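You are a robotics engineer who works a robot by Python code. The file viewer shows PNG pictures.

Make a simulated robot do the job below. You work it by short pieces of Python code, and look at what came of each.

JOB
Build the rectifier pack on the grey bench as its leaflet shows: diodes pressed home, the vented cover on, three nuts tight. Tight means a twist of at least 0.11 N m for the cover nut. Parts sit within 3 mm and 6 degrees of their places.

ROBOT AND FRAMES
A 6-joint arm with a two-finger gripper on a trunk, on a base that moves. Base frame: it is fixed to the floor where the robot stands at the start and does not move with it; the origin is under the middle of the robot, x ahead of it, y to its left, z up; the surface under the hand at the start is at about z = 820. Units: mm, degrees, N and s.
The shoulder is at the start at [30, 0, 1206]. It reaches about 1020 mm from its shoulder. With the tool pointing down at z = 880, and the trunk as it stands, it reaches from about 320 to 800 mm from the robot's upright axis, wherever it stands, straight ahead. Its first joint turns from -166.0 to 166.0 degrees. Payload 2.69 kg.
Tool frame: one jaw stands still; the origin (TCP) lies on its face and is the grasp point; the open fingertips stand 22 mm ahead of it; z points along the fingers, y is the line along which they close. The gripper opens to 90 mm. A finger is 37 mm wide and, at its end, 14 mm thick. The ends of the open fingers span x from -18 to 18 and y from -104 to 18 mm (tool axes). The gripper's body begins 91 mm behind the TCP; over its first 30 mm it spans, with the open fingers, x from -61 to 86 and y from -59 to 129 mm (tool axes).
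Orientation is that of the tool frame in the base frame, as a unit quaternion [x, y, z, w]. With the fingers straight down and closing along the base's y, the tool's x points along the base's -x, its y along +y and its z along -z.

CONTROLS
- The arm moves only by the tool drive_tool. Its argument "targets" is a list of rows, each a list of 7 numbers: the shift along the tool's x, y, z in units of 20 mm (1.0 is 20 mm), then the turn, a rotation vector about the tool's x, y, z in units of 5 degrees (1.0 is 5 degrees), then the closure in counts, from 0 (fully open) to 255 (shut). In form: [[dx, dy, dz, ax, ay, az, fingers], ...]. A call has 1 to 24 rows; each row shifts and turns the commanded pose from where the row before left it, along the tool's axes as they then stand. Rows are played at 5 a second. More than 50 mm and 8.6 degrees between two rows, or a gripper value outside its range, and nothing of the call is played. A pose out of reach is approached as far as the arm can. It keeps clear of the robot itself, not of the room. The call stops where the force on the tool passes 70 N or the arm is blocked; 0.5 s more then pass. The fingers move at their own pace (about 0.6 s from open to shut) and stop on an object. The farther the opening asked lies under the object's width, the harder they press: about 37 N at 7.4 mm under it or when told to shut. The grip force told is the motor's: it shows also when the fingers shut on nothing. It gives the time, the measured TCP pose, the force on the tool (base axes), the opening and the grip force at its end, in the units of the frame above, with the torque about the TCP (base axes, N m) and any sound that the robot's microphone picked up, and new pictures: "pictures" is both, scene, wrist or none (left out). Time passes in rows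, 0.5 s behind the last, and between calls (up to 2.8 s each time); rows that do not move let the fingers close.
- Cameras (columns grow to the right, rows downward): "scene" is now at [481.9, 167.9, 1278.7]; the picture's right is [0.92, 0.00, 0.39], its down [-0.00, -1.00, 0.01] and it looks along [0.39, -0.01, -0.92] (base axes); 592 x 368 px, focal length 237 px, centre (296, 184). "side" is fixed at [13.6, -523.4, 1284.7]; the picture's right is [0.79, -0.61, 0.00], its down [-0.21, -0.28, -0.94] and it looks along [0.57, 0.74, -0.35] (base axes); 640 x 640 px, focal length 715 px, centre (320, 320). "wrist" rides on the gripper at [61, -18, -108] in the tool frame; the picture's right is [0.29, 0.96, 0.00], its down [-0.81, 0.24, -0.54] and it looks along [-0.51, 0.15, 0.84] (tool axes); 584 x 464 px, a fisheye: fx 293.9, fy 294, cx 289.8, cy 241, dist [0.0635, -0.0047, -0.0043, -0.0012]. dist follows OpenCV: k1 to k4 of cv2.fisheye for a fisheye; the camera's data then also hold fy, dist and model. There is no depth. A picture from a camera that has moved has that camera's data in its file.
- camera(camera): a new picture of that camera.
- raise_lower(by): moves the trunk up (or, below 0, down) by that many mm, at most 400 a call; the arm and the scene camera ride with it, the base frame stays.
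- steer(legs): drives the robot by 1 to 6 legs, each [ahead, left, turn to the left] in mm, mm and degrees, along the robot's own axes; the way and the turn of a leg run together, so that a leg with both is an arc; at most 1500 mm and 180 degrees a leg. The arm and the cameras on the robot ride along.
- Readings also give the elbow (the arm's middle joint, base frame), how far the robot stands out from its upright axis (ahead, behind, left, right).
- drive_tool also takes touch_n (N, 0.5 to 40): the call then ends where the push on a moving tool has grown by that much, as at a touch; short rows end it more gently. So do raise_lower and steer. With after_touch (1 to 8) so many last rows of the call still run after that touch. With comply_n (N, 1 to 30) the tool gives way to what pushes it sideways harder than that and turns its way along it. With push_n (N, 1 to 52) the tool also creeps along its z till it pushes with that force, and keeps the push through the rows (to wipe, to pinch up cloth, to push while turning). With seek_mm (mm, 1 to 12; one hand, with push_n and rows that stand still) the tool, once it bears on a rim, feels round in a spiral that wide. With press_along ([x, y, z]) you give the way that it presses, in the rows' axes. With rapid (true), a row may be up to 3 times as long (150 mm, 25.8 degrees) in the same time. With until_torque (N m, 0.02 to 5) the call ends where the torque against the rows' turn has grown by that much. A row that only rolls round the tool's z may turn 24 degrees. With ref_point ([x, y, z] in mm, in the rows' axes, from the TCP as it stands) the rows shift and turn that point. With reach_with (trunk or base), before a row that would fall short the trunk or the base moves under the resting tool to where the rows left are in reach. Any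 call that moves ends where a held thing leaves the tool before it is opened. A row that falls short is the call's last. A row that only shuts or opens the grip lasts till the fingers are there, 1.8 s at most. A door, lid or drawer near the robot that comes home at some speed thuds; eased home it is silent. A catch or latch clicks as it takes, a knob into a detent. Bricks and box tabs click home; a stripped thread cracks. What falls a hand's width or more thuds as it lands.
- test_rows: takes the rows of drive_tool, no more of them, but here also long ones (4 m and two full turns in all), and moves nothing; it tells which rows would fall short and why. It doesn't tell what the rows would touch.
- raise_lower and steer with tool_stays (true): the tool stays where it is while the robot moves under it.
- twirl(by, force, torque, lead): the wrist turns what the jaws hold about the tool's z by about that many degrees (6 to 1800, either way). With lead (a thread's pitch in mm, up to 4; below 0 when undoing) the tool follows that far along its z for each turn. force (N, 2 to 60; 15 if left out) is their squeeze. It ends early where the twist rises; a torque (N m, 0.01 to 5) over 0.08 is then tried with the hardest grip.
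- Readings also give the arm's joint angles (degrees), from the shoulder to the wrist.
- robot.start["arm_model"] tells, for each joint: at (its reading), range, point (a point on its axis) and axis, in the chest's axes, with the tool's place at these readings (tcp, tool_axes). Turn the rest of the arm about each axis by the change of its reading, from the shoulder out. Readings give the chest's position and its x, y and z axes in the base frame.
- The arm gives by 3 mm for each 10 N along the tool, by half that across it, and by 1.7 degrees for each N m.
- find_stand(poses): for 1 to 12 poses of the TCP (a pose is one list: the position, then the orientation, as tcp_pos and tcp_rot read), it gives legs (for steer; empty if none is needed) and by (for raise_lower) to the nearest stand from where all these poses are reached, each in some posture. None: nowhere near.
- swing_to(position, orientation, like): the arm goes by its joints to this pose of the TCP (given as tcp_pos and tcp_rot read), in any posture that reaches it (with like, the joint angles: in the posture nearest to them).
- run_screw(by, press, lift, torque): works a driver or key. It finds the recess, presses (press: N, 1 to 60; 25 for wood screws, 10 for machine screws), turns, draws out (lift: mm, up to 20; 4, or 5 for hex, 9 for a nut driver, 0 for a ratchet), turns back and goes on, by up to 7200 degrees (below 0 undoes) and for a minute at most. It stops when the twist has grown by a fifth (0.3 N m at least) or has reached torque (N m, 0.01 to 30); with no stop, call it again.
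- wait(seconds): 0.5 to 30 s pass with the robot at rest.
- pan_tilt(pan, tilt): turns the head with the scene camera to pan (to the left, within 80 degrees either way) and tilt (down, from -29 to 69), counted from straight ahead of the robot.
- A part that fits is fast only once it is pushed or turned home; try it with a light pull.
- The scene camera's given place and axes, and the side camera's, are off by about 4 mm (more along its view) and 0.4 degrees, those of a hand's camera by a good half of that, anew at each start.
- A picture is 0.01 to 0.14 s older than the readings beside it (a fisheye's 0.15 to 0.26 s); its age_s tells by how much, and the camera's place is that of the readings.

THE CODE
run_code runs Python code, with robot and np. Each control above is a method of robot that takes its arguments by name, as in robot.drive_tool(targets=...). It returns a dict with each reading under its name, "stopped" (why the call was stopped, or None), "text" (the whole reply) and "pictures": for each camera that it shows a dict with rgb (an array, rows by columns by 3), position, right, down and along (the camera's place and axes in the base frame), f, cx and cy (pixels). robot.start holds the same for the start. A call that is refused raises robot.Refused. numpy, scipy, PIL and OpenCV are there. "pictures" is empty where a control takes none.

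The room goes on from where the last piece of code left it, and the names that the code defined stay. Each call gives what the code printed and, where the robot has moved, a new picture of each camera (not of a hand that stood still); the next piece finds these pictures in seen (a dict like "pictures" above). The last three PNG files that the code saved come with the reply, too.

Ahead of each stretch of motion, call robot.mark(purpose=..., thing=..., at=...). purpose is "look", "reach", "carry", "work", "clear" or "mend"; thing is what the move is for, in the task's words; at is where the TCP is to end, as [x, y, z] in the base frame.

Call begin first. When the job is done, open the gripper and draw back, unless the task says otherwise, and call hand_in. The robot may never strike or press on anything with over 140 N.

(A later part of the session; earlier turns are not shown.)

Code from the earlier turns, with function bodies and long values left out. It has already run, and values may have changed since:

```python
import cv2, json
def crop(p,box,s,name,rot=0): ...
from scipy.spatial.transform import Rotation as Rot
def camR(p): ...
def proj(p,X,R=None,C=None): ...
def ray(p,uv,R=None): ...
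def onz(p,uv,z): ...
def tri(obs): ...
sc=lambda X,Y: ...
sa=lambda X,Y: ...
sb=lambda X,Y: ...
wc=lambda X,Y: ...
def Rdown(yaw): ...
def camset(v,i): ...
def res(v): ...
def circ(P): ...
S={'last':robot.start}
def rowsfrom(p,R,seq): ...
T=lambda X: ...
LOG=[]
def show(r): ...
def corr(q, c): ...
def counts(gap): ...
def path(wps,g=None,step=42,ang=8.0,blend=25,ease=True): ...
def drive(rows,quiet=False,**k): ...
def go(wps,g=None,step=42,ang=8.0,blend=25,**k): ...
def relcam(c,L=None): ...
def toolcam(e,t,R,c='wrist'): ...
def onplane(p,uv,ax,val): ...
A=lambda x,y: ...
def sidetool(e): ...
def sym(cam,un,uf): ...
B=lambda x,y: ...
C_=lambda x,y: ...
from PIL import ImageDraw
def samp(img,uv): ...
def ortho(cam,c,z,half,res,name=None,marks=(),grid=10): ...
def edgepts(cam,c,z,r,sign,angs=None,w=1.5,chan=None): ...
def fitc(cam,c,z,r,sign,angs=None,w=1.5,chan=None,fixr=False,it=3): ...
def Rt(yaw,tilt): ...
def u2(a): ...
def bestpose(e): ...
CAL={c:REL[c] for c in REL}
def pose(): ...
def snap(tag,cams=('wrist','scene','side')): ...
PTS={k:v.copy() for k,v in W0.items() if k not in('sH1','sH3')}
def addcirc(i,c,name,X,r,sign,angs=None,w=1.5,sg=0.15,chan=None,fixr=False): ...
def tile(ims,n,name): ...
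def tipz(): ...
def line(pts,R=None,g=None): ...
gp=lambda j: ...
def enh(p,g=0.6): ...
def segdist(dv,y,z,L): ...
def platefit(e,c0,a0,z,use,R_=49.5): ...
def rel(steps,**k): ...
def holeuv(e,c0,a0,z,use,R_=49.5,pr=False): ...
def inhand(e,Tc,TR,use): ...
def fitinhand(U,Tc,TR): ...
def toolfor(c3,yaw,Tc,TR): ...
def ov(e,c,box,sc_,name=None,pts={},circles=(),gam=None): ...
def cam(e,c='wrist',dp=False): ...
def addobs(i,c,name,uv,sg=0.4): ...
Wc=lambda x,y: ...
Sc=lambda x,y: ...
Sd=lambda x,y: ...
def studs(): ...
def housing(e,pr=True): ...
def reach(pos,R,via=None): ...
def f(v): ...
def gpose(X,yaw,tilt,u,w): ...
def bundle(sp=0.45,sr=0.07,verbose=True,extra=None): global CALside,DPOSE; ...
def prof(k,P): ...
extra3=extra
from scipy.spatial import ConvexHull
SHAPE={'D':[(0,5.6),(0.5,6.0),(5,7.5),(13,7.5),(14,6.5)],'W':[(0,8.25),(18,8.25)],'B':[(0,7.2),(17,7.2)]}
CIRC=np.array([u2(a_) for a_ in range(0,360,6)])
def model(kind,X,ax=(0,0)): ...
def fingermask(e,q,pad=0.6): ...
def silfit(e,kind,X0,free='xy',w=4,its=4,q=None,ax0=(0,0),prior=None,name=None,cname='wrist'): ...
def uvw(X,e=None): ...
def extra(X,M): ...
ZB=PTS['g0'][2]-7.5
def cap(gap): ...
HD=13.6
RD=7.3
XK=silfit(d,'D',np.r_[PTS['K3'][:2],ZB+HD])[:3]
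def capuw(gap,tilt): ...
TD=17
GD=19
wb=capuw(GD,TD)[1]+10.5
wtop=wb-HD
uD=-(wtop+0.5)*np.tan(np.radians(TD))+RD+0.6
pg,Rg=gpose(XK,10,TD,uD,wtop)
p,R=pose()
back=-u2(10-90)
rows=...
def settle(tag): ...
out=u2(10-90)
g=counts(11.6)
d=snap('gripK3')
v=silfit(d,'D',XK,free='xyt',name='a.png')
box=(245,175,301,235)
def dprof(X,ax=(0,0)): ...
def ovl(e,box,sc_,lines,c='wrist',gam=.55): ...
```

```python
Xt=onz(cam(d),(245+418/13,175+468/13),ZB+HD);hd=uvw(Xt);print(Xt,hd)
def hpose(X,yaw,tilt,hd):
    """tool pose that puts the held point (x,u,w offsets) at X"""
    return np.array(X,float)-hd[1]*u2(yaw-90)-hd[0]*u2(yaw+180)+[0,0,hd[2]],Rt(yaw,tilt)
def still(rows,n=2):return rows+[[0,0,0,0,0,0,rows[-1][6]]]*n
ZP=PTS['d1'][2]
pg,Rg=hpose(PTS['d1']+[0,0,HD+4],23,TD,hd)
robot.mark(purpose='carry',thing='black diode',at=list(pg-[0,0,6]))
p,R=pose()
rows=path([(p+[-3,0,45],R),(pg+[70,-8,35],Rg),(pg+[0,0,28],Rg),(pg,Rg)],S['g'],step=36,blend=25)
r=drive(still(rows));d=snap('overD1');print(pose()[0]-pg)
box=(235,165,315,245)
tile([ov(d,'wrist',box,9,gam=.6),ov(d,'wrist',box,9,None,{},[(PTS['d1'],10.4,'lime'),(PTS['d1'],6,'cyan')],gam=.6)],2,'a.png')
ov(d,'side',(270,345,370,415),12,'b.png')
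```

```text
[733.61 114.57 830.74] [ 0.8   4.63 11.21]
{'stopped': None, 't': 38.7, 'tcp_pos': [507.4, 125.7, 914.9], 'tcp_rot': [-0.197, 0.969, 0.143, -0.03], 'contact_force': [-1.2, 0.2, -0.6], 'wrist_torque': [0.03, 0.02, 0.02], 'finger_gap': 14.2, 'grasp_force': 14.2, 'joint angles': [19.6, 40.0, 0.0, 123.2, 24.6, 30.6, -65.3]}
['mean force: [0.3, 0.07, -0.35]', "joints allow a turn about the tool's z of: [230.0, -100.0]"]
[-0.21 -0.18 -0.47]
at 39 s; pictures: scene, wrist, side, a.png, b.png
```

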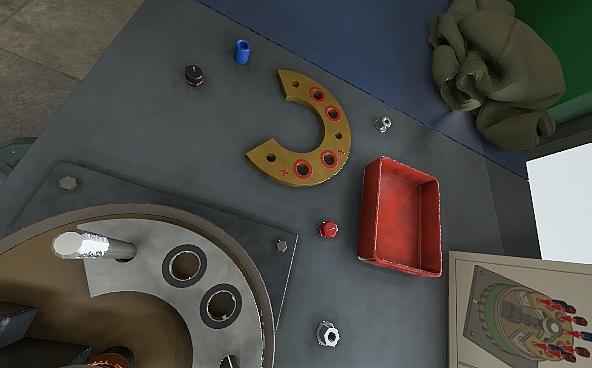

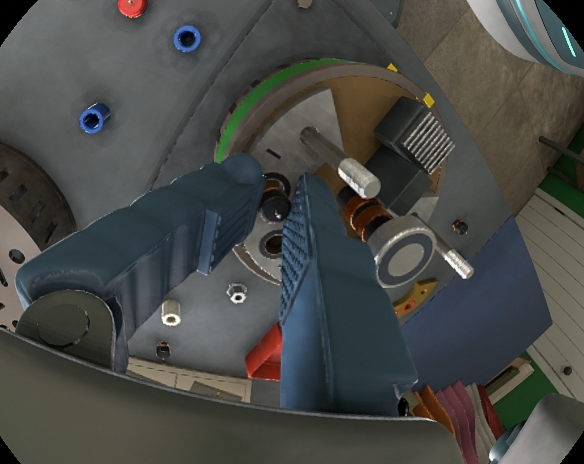

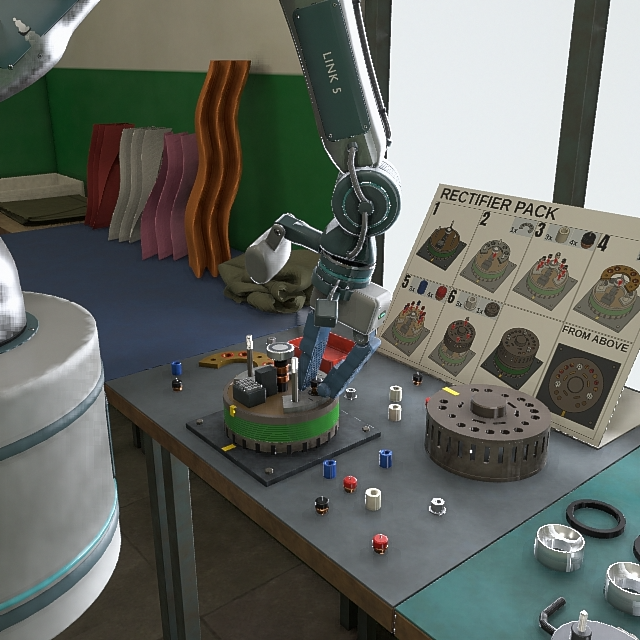

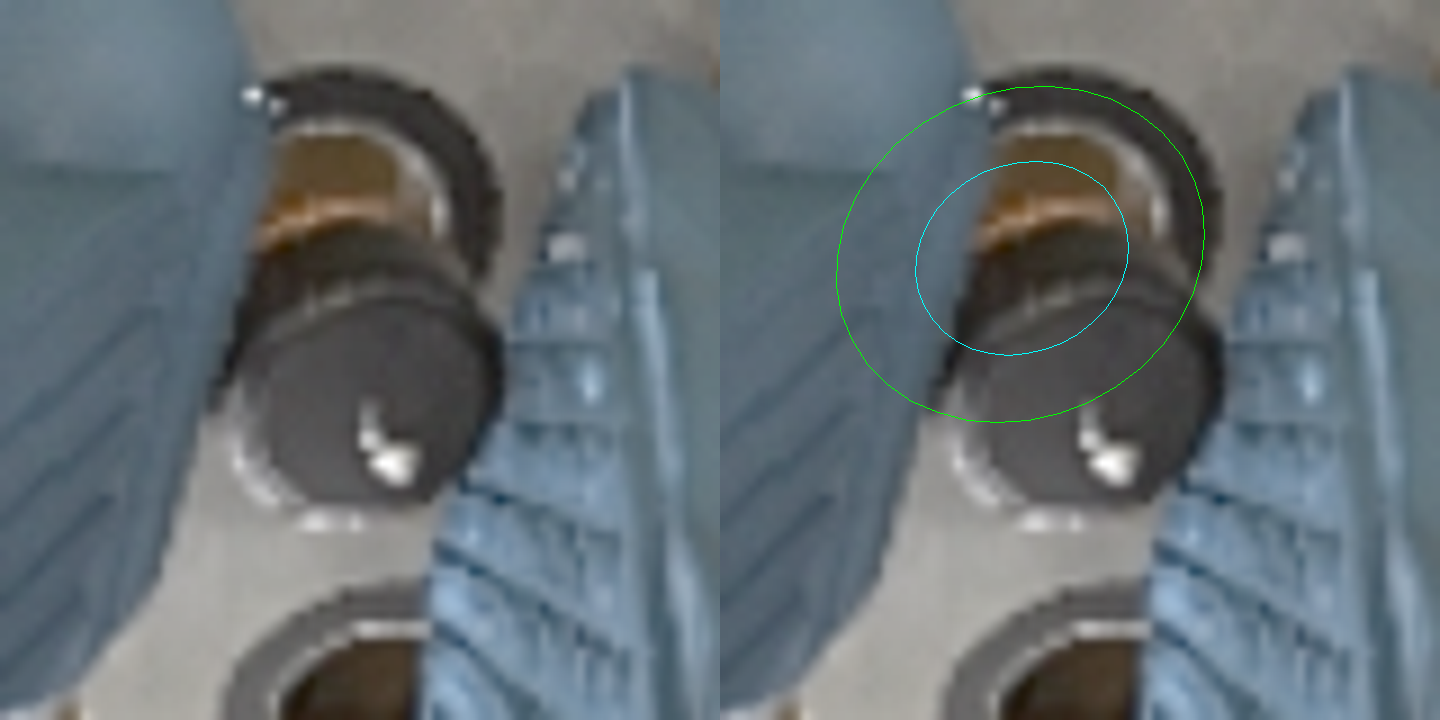

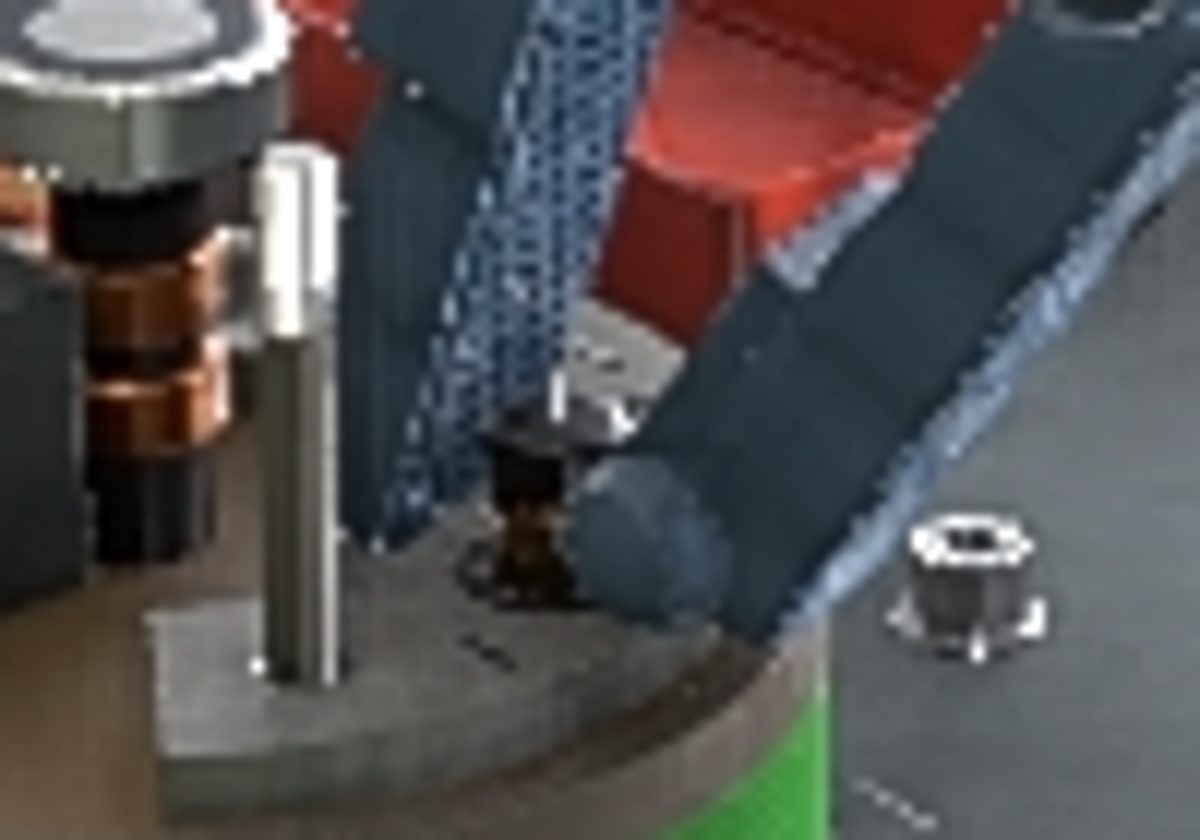

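```python
i=len(LOG)-1
def visang(e,X,r_,extra_mask=None,q=None):
    q=q or cam(e);m=cv2.dilate(fingermask(e,q),np.ones((5,5),np.uint8))
    if extra_mask is not None:
        U=proj(q,extra_mask);m2=np.zeros_like(m);cv2.fillConvexPoly(m2,np.round(U[ConvexHull(U).vertices]-.5).astype(np.int32),1);m|=cv2.dilate(m2,np.ones((5,5),np.uint8))
    a=np.arange(0,360,4);U=proj(q,np.array(X)+r_*np.array([u2(x) for x in a])).astype(int)
    ok=(U[:,0]>2)&(U[:,0]<m.shape[1]-3)&(U[:,1]>2)&(U[:,1]<m.shape[0]-3)
    ok[ok]=m[U[ok,1],U[ok,0]]==0;return a[ok]
p,R=bestpose(d);Xd=p+hd[1]*u2(23-90)+hd[0]*u2(23+180)-[0,0,hd[2]]
an=visang(d,PTS['d1']+[-1,1,0],10.4,model('D',Xd));print(an)
addcirc(i,'wrist','d1',PTS['d1']+[-1,1,0],10.4,1,an,w=1.5,fixr=True,sg=0.3)
an=visang(d,PTS['d2'],10.4,model('D',Xd));print(an)
addcirc(i,'wrist','d2',PTS['d2']+[-1,1,0],10.4,1,an,w=1.5,fixr=True,sg=0.3)
addcirc(i,'wrist','BR',PTS['BR'],14.56,1,None,w=2.5,sg=0.2)
for k in('d4','d5'):addcirc(i,'scene',k,PTS[k],10.4,1,w=2)
addcirc(i,'scene','SL',PTS['SL'],2.9,-1,w=1.5,sg=0.3)
pts={k:v for k,v in PTS.items() if k[0] in 'KRWBNbS' or k[:2]=='gH'}
ov(d,'wrist',(60,0,490,370),3.3,'a.png',pts);ov(d,'scene',(30,20,430,368),3.3,'b.png',pts)
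print('pin tip',tri([(cam(d),np.array([278.9,216.4])),(cam(d,'side'),np.array([270+558/12,345+374/12]))]))
print('top',tri([(cam(d),np.array([275.9,210])),(cam(d,'side'),np.array([270+556/12,345+424/12]))]),Xd)
```

```text
[120 124 128 132 136 140 144 148 152 156 160 164 168 172 176 180 184 188 192 196 200 204 208 212]
20 wrist d1 [507.37 121.26] 10.4 0.06 24 [270.67 191.95]
[  0   4   8  12  16  20  24  28  32  36  40  44  48 204 208 212 216 220 224 228 232 236 240 244 248 252 256 260 264 268 272 276 280 284 288 292 296 300 304
 308 312 316 320 324 328 332 336 340 344 348 352 356]
20 wrist d2 [531.4  145.03] 10.4 0.1 52 [277.18 244.63]
20 wrist BR [486.8  167.55] 14.84 0.14 36 [405.87 260.91]
20 scene d4 [523.11 202.75] 10.34 0.05 36 [221.56 305.67]
20 scene d5 [499.11 216.  ] 10.33 0.05 36 [185.19 265.49]
20 scene SL [471.55 215.44] 2.95 0.06 35 [ 68.51 243.25]
pin tip (array([508.5 , 119.9 , 909.65]), [array([-0.1,  0. ]), array([-0.1, -0. ])])
top (array([508.57, 120.23, 903.79]), [array([ 0., -0.]), array([0., 0.])]) [508.54 120.89 904.1 ]
at 39 s; pictures: a.png, b.png
```

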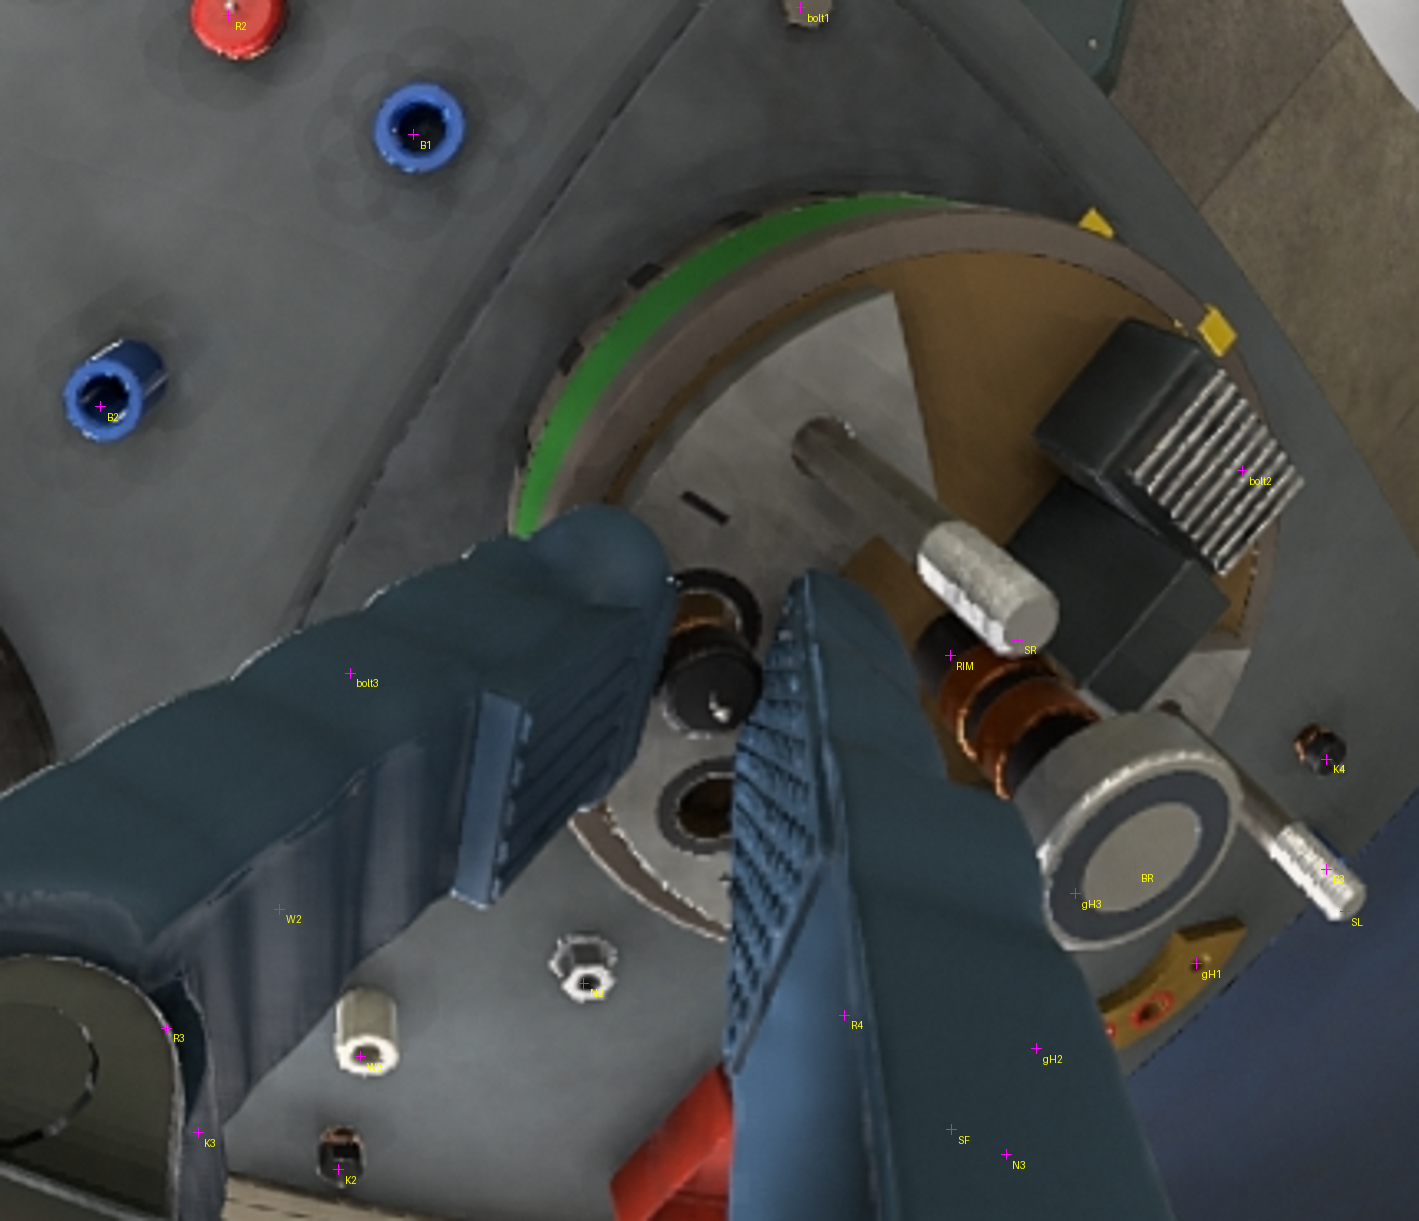

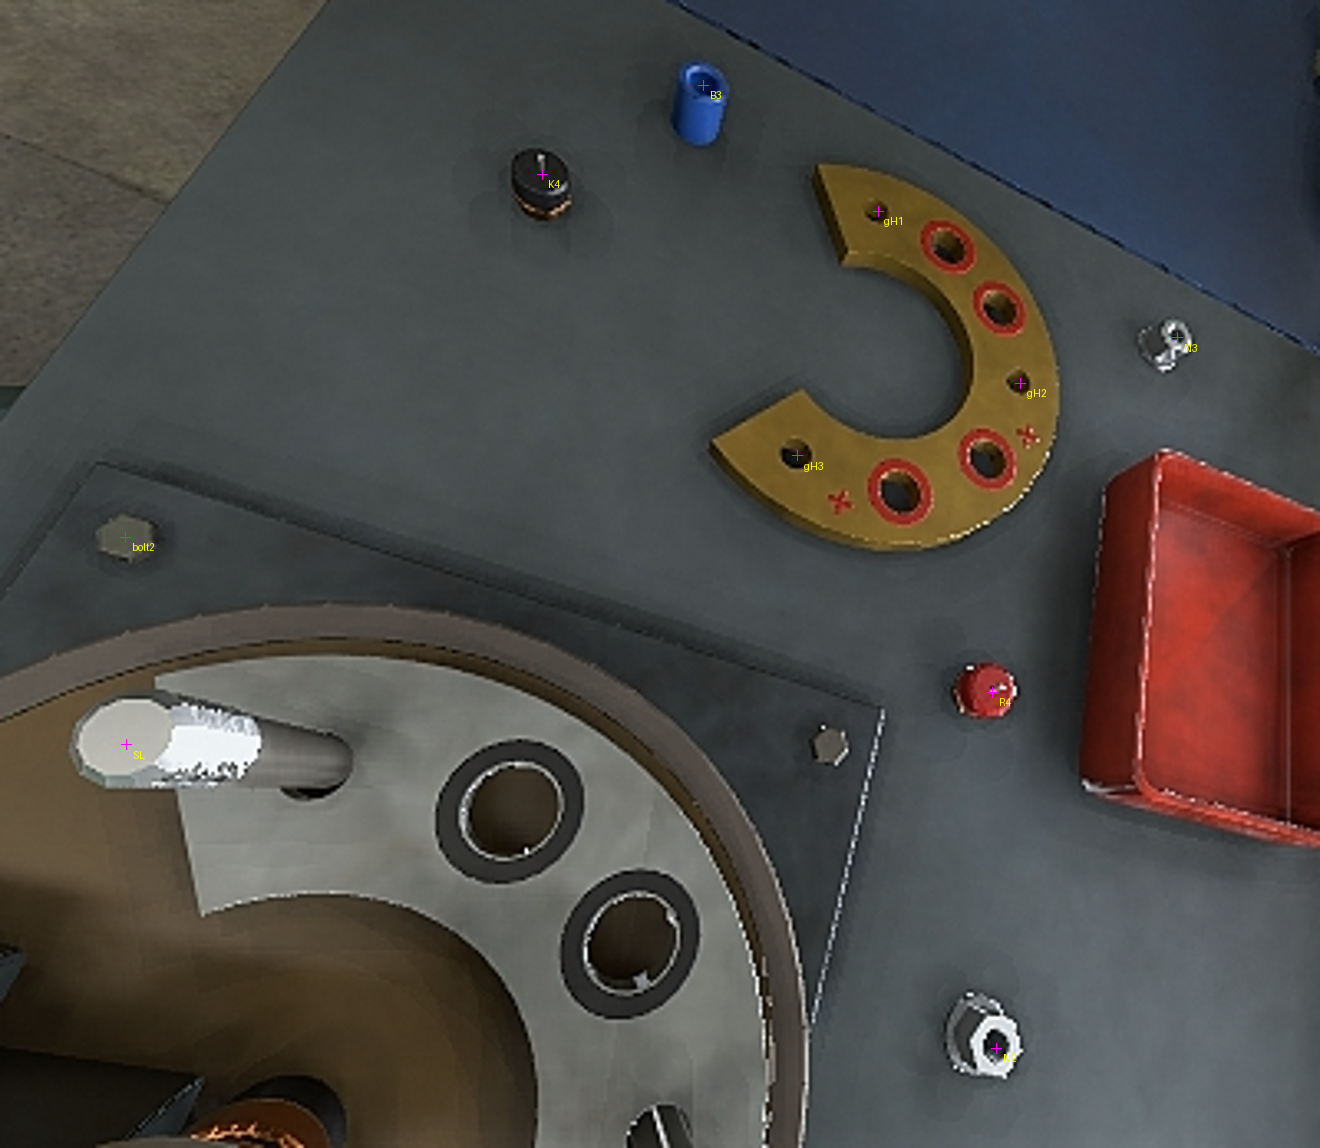

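```python
for k,u in dict(B1=(419,127),B2=(104,399),N2=(588,982),W3=(367,1054),SR=(1029,625),SL=(1347,902)).items():addobs(i,'wrist',k,(60+u[0]/3.3,u[1]/3.3),0.35)
for k,u in dict(B3=(703,81),gH1=(877,210),gH2=(1019,381),gH3=(796,453),bolt2=(126,536),N2=(997,1046),N3=(1177,335),K4=(541,171)).items():addobs(i,'scene',k,(30+u[0]/3.3,20+u[1]/3.3),0.35)
g=S['g'];z0=pose()[0][2]
r=rel([(-1.2,0.6,-1.2,g),(0,0,-1,g)]+[(0,0,-1,g)]*6,touch_n=4);d=settle('inD1');print(pose()[0],pose()[0][2]-z0);show(S['last'])
box=(235,165,315,245)
tile([ov(d,'wrist',box,9,gam=.6),ov(d,'side',(285,360,345,420),12,gam=.7)],2,'a.png')
```

```text
{'stopped': "stopped in row 6: the force on the tool changed by as much as was asked; the commanded pose now lies on the row's line, as far along as the tool got", 't': 40.5, 'tcp_pos': [507.8, 125.5, 912.3], 'tcp_rot': [-0.196, 0.97, 0.143, -0.03], 'contact_force': [0.0, 0.1, 1.1], 'wrist_torque': [0.0, 0.01, -0.03], 'finger_gap': 14.2, 'grasp_force': 14.1, 'joint angles': [19.5, 40.3, 0.0, 123.2, 24.9, 30.2, -65.6]}
["joints allow a turn about the tool's z of: [240.0, -100.0]", "stopped in row 6: the force on the tool changed by as much as was asked; the commanded pose now lies on the row's line, as far along as the tool got"]
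[507.36 126.53 912.47] -2.8416335502960237
{'stopped': None, 't': 41.0, 'tcp_pos': [507.8, 125.5, 912.3], 'tcp_rot': [-0.196, 0.97, 0.143, -0.03], 'contact_force': [0.6, 0.7, 1.2], 'wrist_torque': [0.01, -0.04, -0.02], 'finger_gap': 14.2, 'grasp_force': 13.7, 'joint angles': [19.5, 40.3, 0.0, 123.3, 24.9, 30.2, -65.6]}
['mean force: [0.67, 0.08, 0.02]']
at 41 s; pictures: scene, wrist, side, a.png
```

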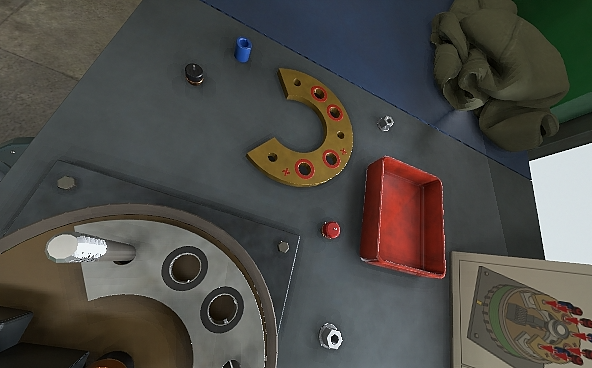

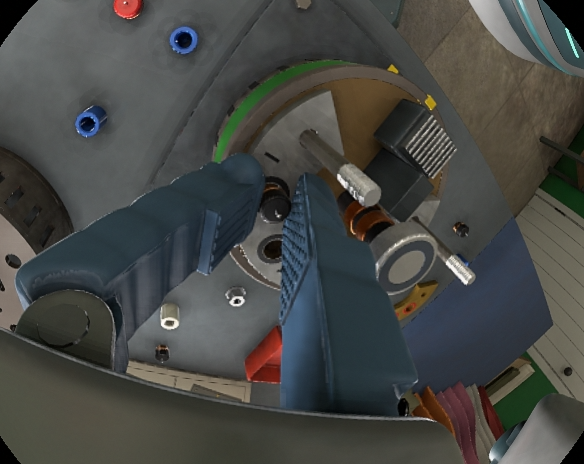

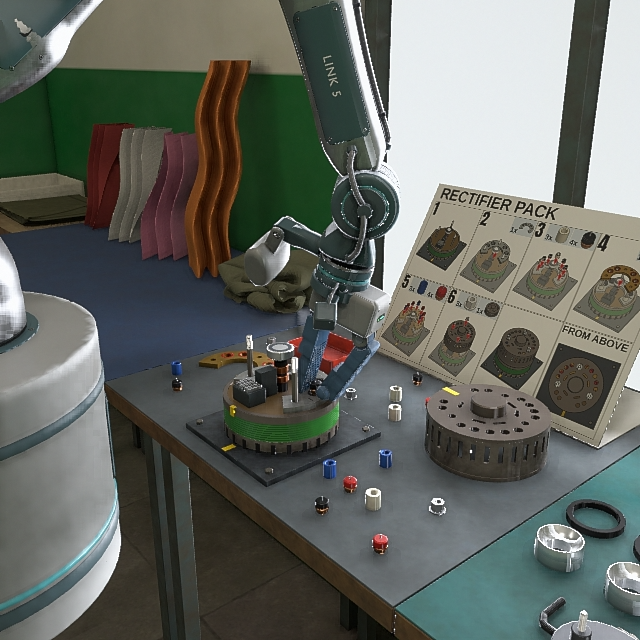

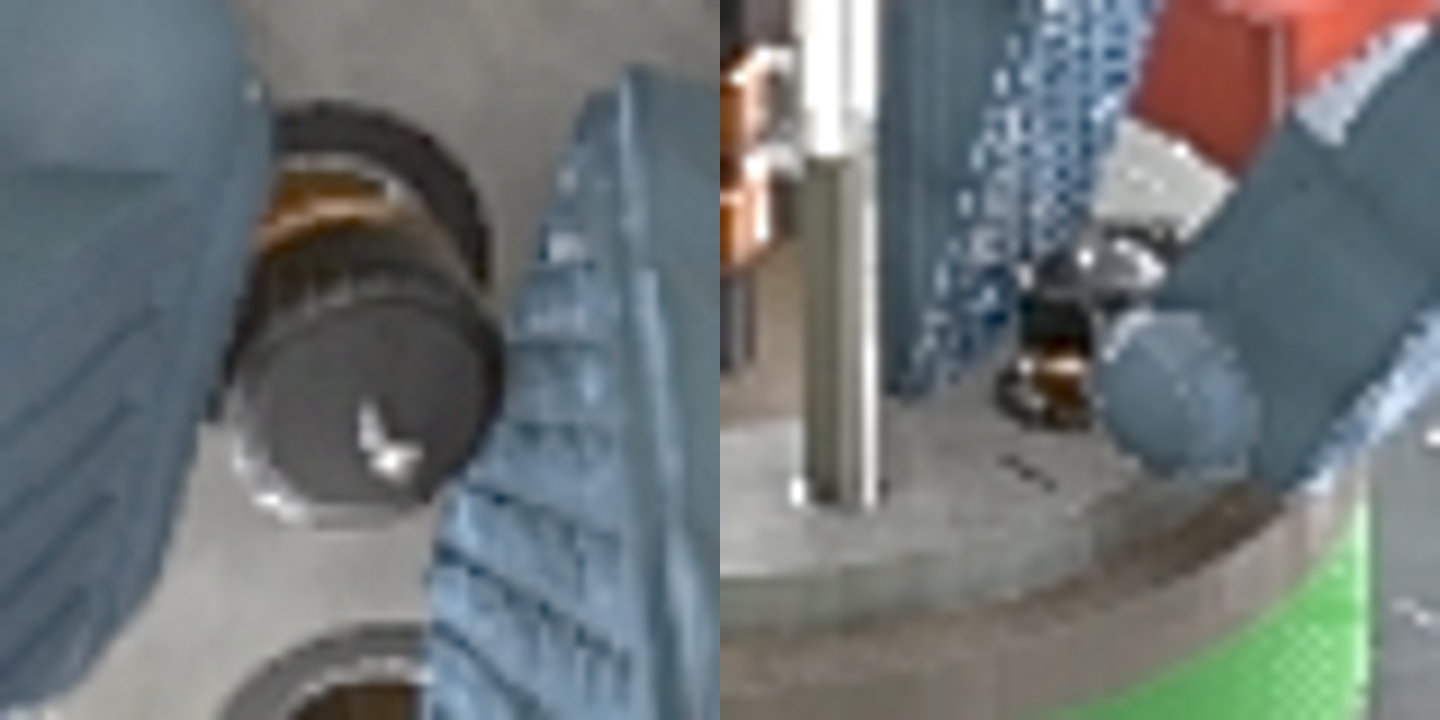

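```python
i=len(LOG)-1;q=cam(d)
Xd=tri([(q,np.array([235+366/9,165+400/9])),(cam(d,'side'),np.array([285+(1085-720)/12,360+268/12]))]);print(Xd);Xd=Xd[0]
an=visang(d,PTS['d1']+[-1,0,0],10.4,model('D',Xd));f=fitc(q,PTS['d1']+[-1,0,0],ZP,10.4,1,an,fixr=True);print(f)
an=visang(d,PTS['d2']+[-1,0,0],10.4,model('D',Xd));f2=fitc(q,PTS['d2']+[-1,0,0],ZP,10.4,1,an,fixr=True);print(f2,f2[0]-PTS['d2'][:2]+PTS['d1'][:2])
H=np.r_[f[0],ZP];CC=np.r_[CIRC,CIRC[:1]]
L=dprof(Xd)+[Xd+6*CC-[0,0,HD],H+10.4*CC,H+6.2*CC]
box=(250,170,300,230)
tile([ov(d,'wrist',box,14,gam=.6),ovl(d,box,14,L)],2,'a.png')
p,R=bestpose(d);tipl=[p+R.apply([[16,0,10],[16,0,25],[-16,0,25]]),p+R.apply([[16,0,25],[16,14,25]])]
box=(295,368,340,408)
tile([ov(d,'side',box,16,gam=.7),ovl(d,box,16,L+tipl,'side',.7)],2,'b.png')
```

```text
(array([508.22, 121.32, 900.69]), [array([ 0.5, -0.1]), array([0.2, 0. ])])
(array([508.64, 121.54]), 10.4, np.float64(0.08849174216402389), 21)
(array([532.99, 145.24]), 10.4, np.float64(0.09586196225254007), 50) [508.51 121.43]
at 41 s; pictures: a.png, b.png
```

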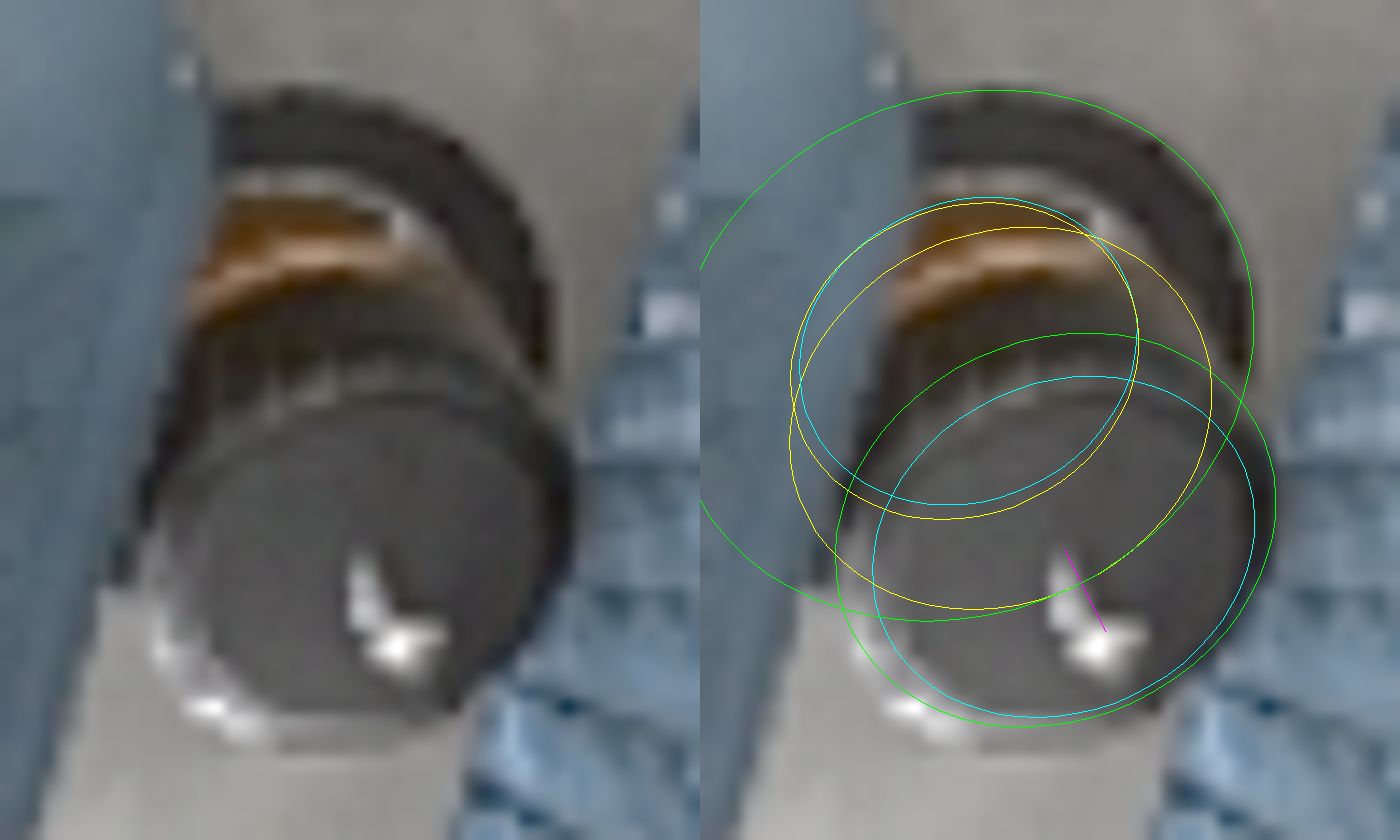

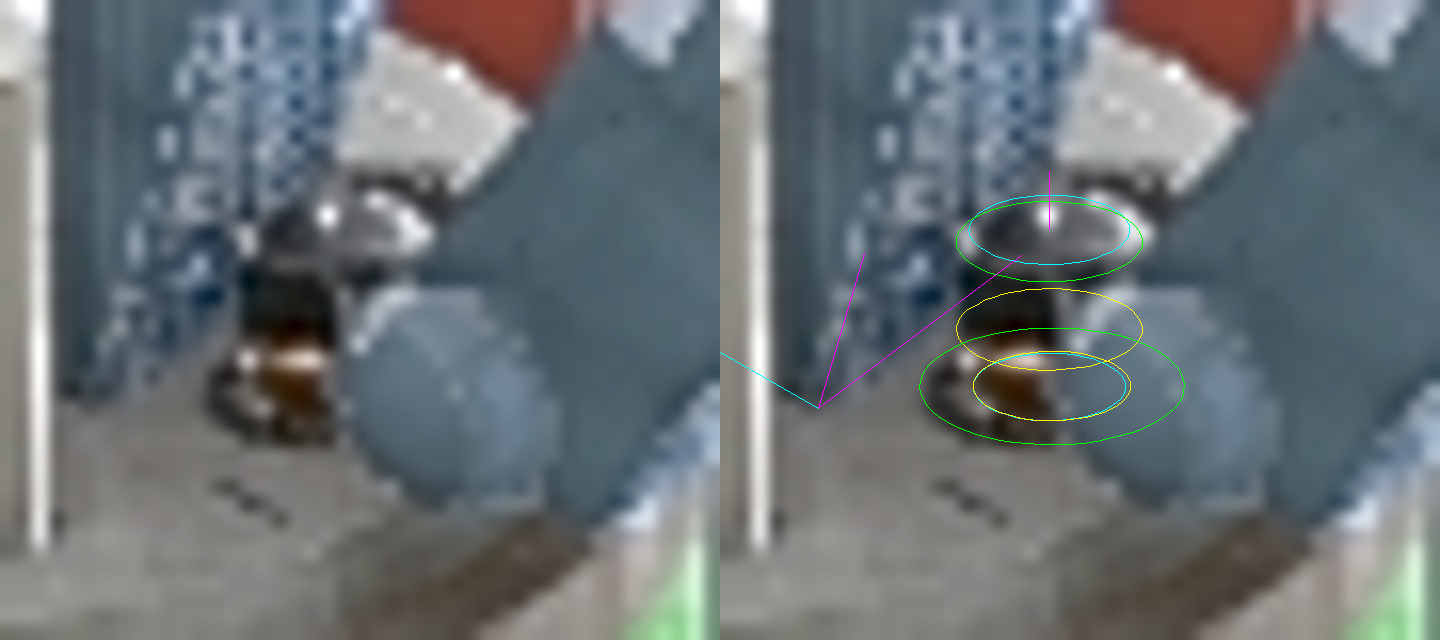

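```python
g=counts(17.5)
r=rel([(0,0,0,g),(0,0,0,g),(0,0,0,g)],quiet=True);d=snap('relD1');show(r)
box=(250,170,300,230)
tile([ov(LOG[-2],'wrist',box,14,gam=.6),ov(d,'wrist',box,14,gam=.6)],2,'a.png')
box=(295,368,340,408)
tile([ov(LOG[-2],'side',box,16,gam=.7),ov(d,'side',box,16,gam=.7)],2,'b.png')
```

```text
{'stopped': None, 't': 41.8, 'tcp_pos': [508.0, 126.0, 912.3], 'tcp_rot': [-0.196, 0.97, 0.143, -0.03], 'contact_force': [0.2, -0.1, -0.4], 'wrist_torque': [0.0, -0.01, 0.01], 'finger_gap': 17.3, 'grasp_force': 0.0, 'joint angles': [19.5, 40.4, 0.0, 123.2, 24.9, 30.3, -65.5]}
['mean force: [-0.05, 0.53, 0.66]', "joints allow a turn about the tool's z of: [240.0, -100.0]"]
at 42 s; pictures: scene, wrist, side, a.png, b.png
```

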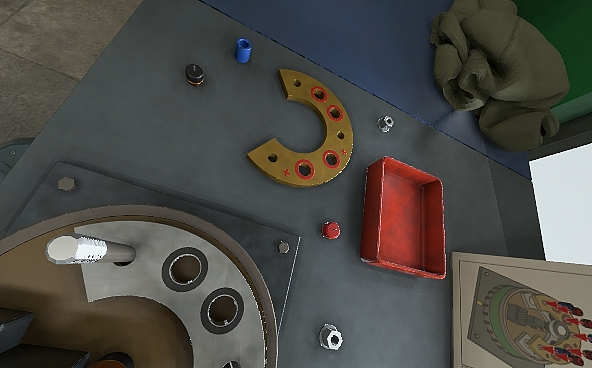

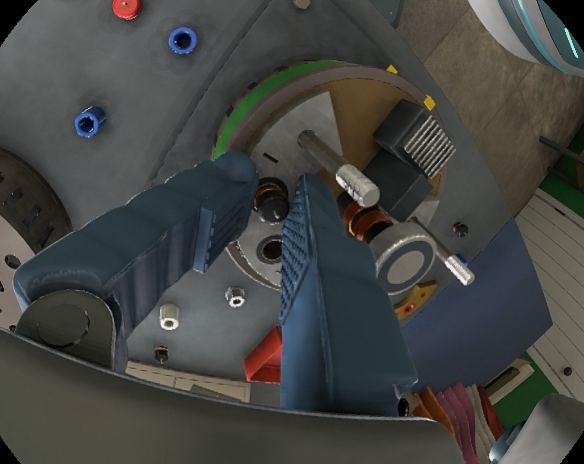

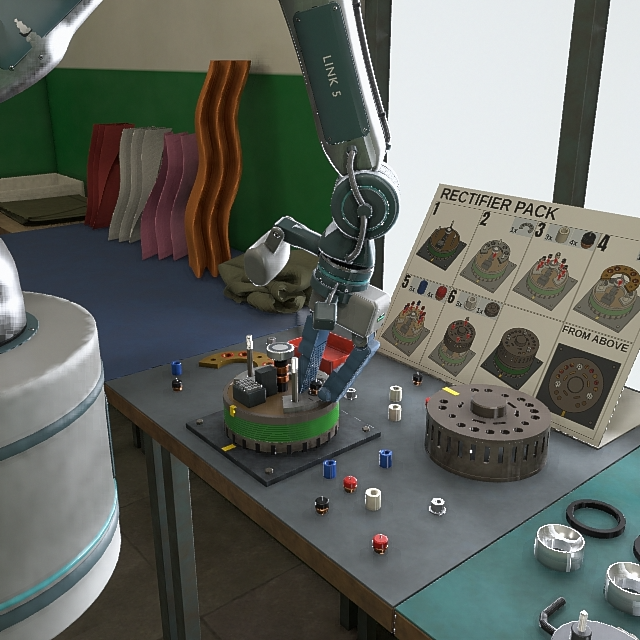

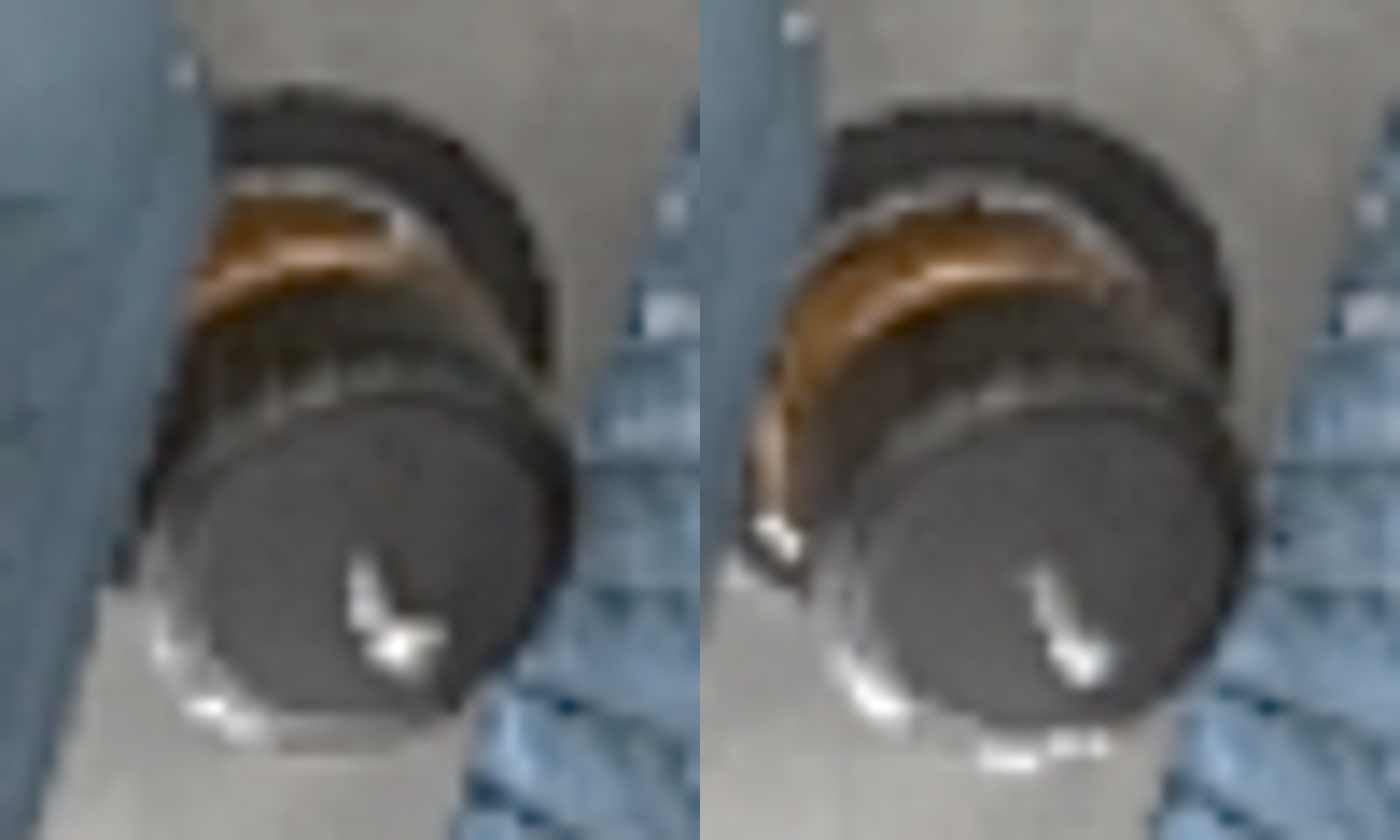

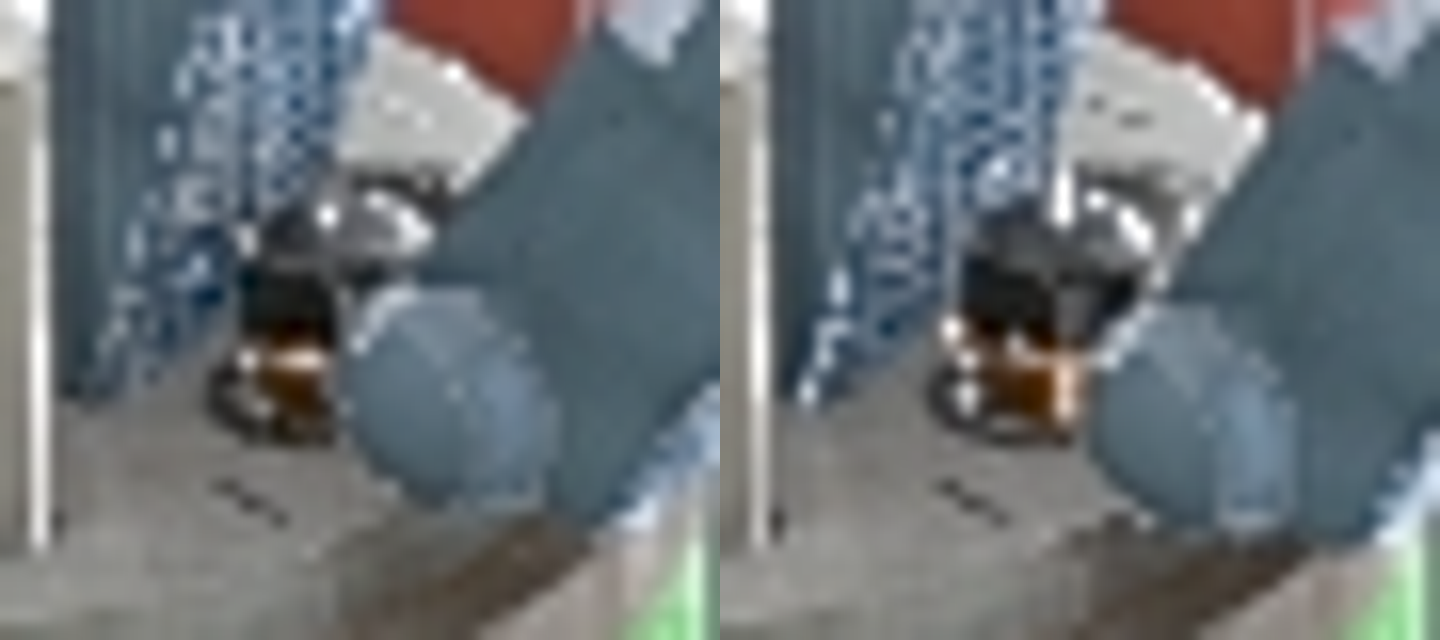

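```python
TIPZ=25.3
def abovepress(H,yaw,ztip,xo=0):
    return np.r_[H[:2],ztip+TIPZ]+3.5*u2(yaw-90)+xo*u2(yaw+180),Rt(yaw,0)
p,R=pose();pg,Rg=abovepress(H,23,ZP+HD+8)
robot.mark(purpose='work',thing='black diode',at=list(pg-[0,0,13]))
rows=rowsfrom(p,R,[(p+[0,0,12],R,g),(p+[0,0,23],R,g),((p+pg)/2+[0,0,12],Rt(23,8.5),g),(pg,Rg,g)])
r=drive(still(rows));d=snap('overPress');print(pose()[0]-pg)
tile([ovl(d,(250,130,340,220),8,dprof(np.r_[H[:2],ZP+HD])),ov(d,'side',(280,350,340,410),12,gam=.7)],2,'a.png')
```

```text
{'stopped': None, 't': 43.2, 'tcp_pos': [510.0, 116.9, 934.8], 'tcp_rot': [-0.2, 0.98, 0.002, 0.001], 'contact_force': [0.7, 0.9, 0.0], 'wrist_torque': [0.01, 0.0, -0.02], 'finger_gap': 17.3, 'grasp_force': 0.1, 'joint angles': [13.5, 33.4, 0.0, 130.8, 0.9, 15.6, -37.4]}
['mean force: [-0.02, -0.3, 0.25]', "joints allow a turn about the tool's z of: [210.0, -130.0]"]
[-0.74 -1.02  0.66]
at 43 s; pictures: scene, wrist, side, a.png
```

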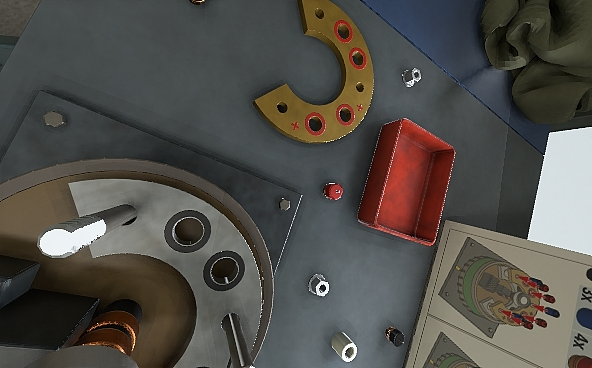

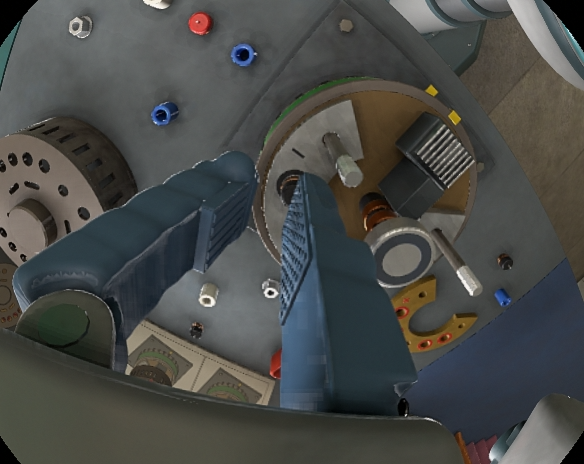

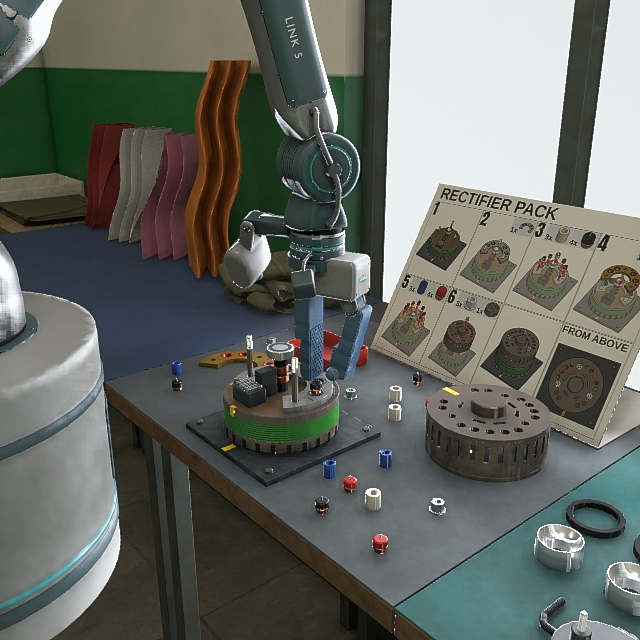

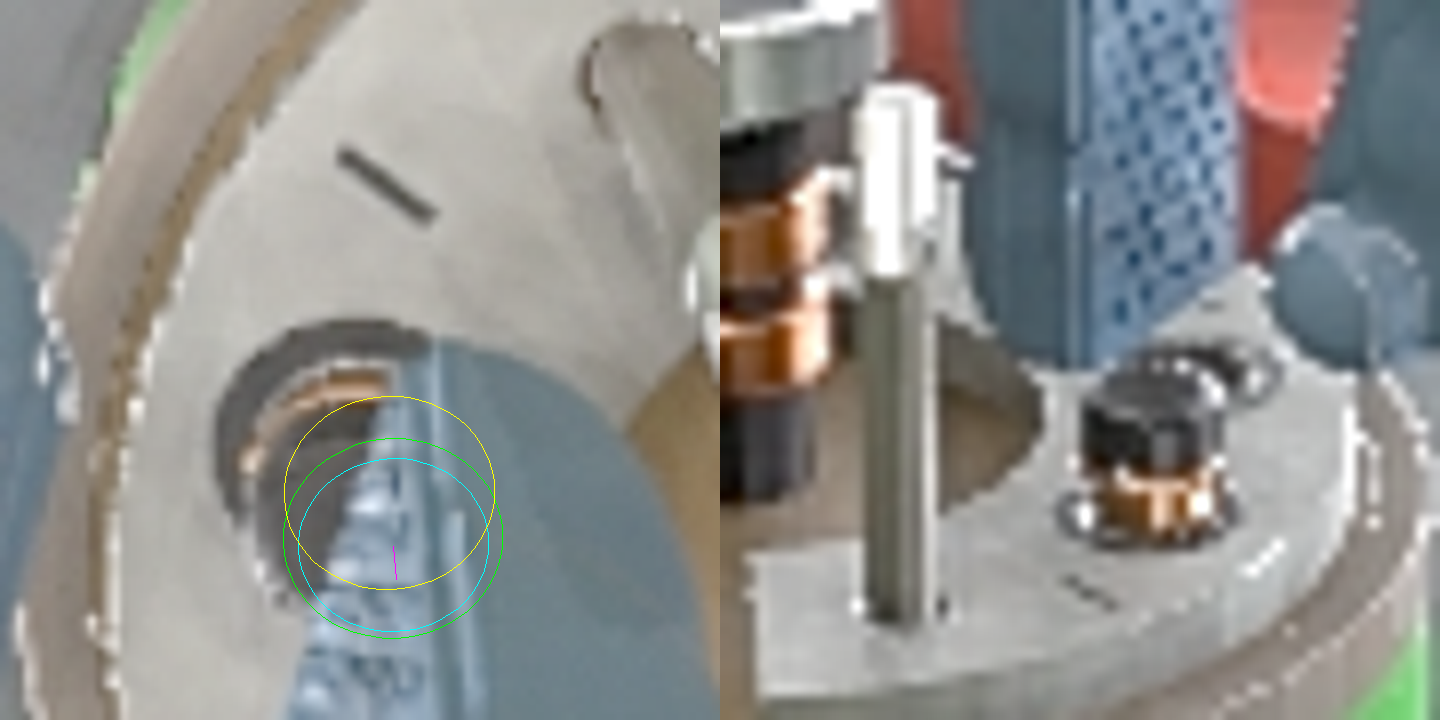

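```python
i=len(LOG)-1;q=cam(d)
addcirc(i,'wrist','BR',PTS['BR'],14.56,1,None,w=2.5,sg=0.2)
addcirc(i,'wrist','RIM',PTS['RIM'],68.2,1,np.r_[np.arange(125,170,3),np.arange(190,240,3)],w=3,chan=[-1,0,1],fixr=True,sg=0.4)
for k in('d4','d5'):addcirc(i,'scene',k,PTS[k],10.4,1,w=2.5)
addcirc(i,'wrist','d1',PTS['d1']+[0,-2,0],10.4,1,np.arange(200,300,4),w=1.5,fixr=True,sg=0.35)
pts={k:v for k,v in PTS.items() if (k[0] in 'KRWBNbS' or k[:2]=='gH') and k!='K3'}
ov(d,'wrist',(60,0,530,370),3,'a.png',pts);ov(d,'scene',(30,0,430,368),3,'b.png',pts)
```

```text
23 wrist BR [489.27 166.28] 14.91 0.17 36 [401.84 260.98]
23 wrist RIM [488.54 165.87] 68.2 0.11 31 [372.28 203.48]
23 scene d4 [524.26 200.75] 10.37 0.05 36 [224.73 270.83]
23 scene d5 [500.13 214.14] 10.44 0.05 36 [188.51 231.4 ]
23 wrist d1 [509.51 119.2 ] 10.4 0.05 25 [294.27 187.  ]
at 43 s; pictures: a.png, b.png
```

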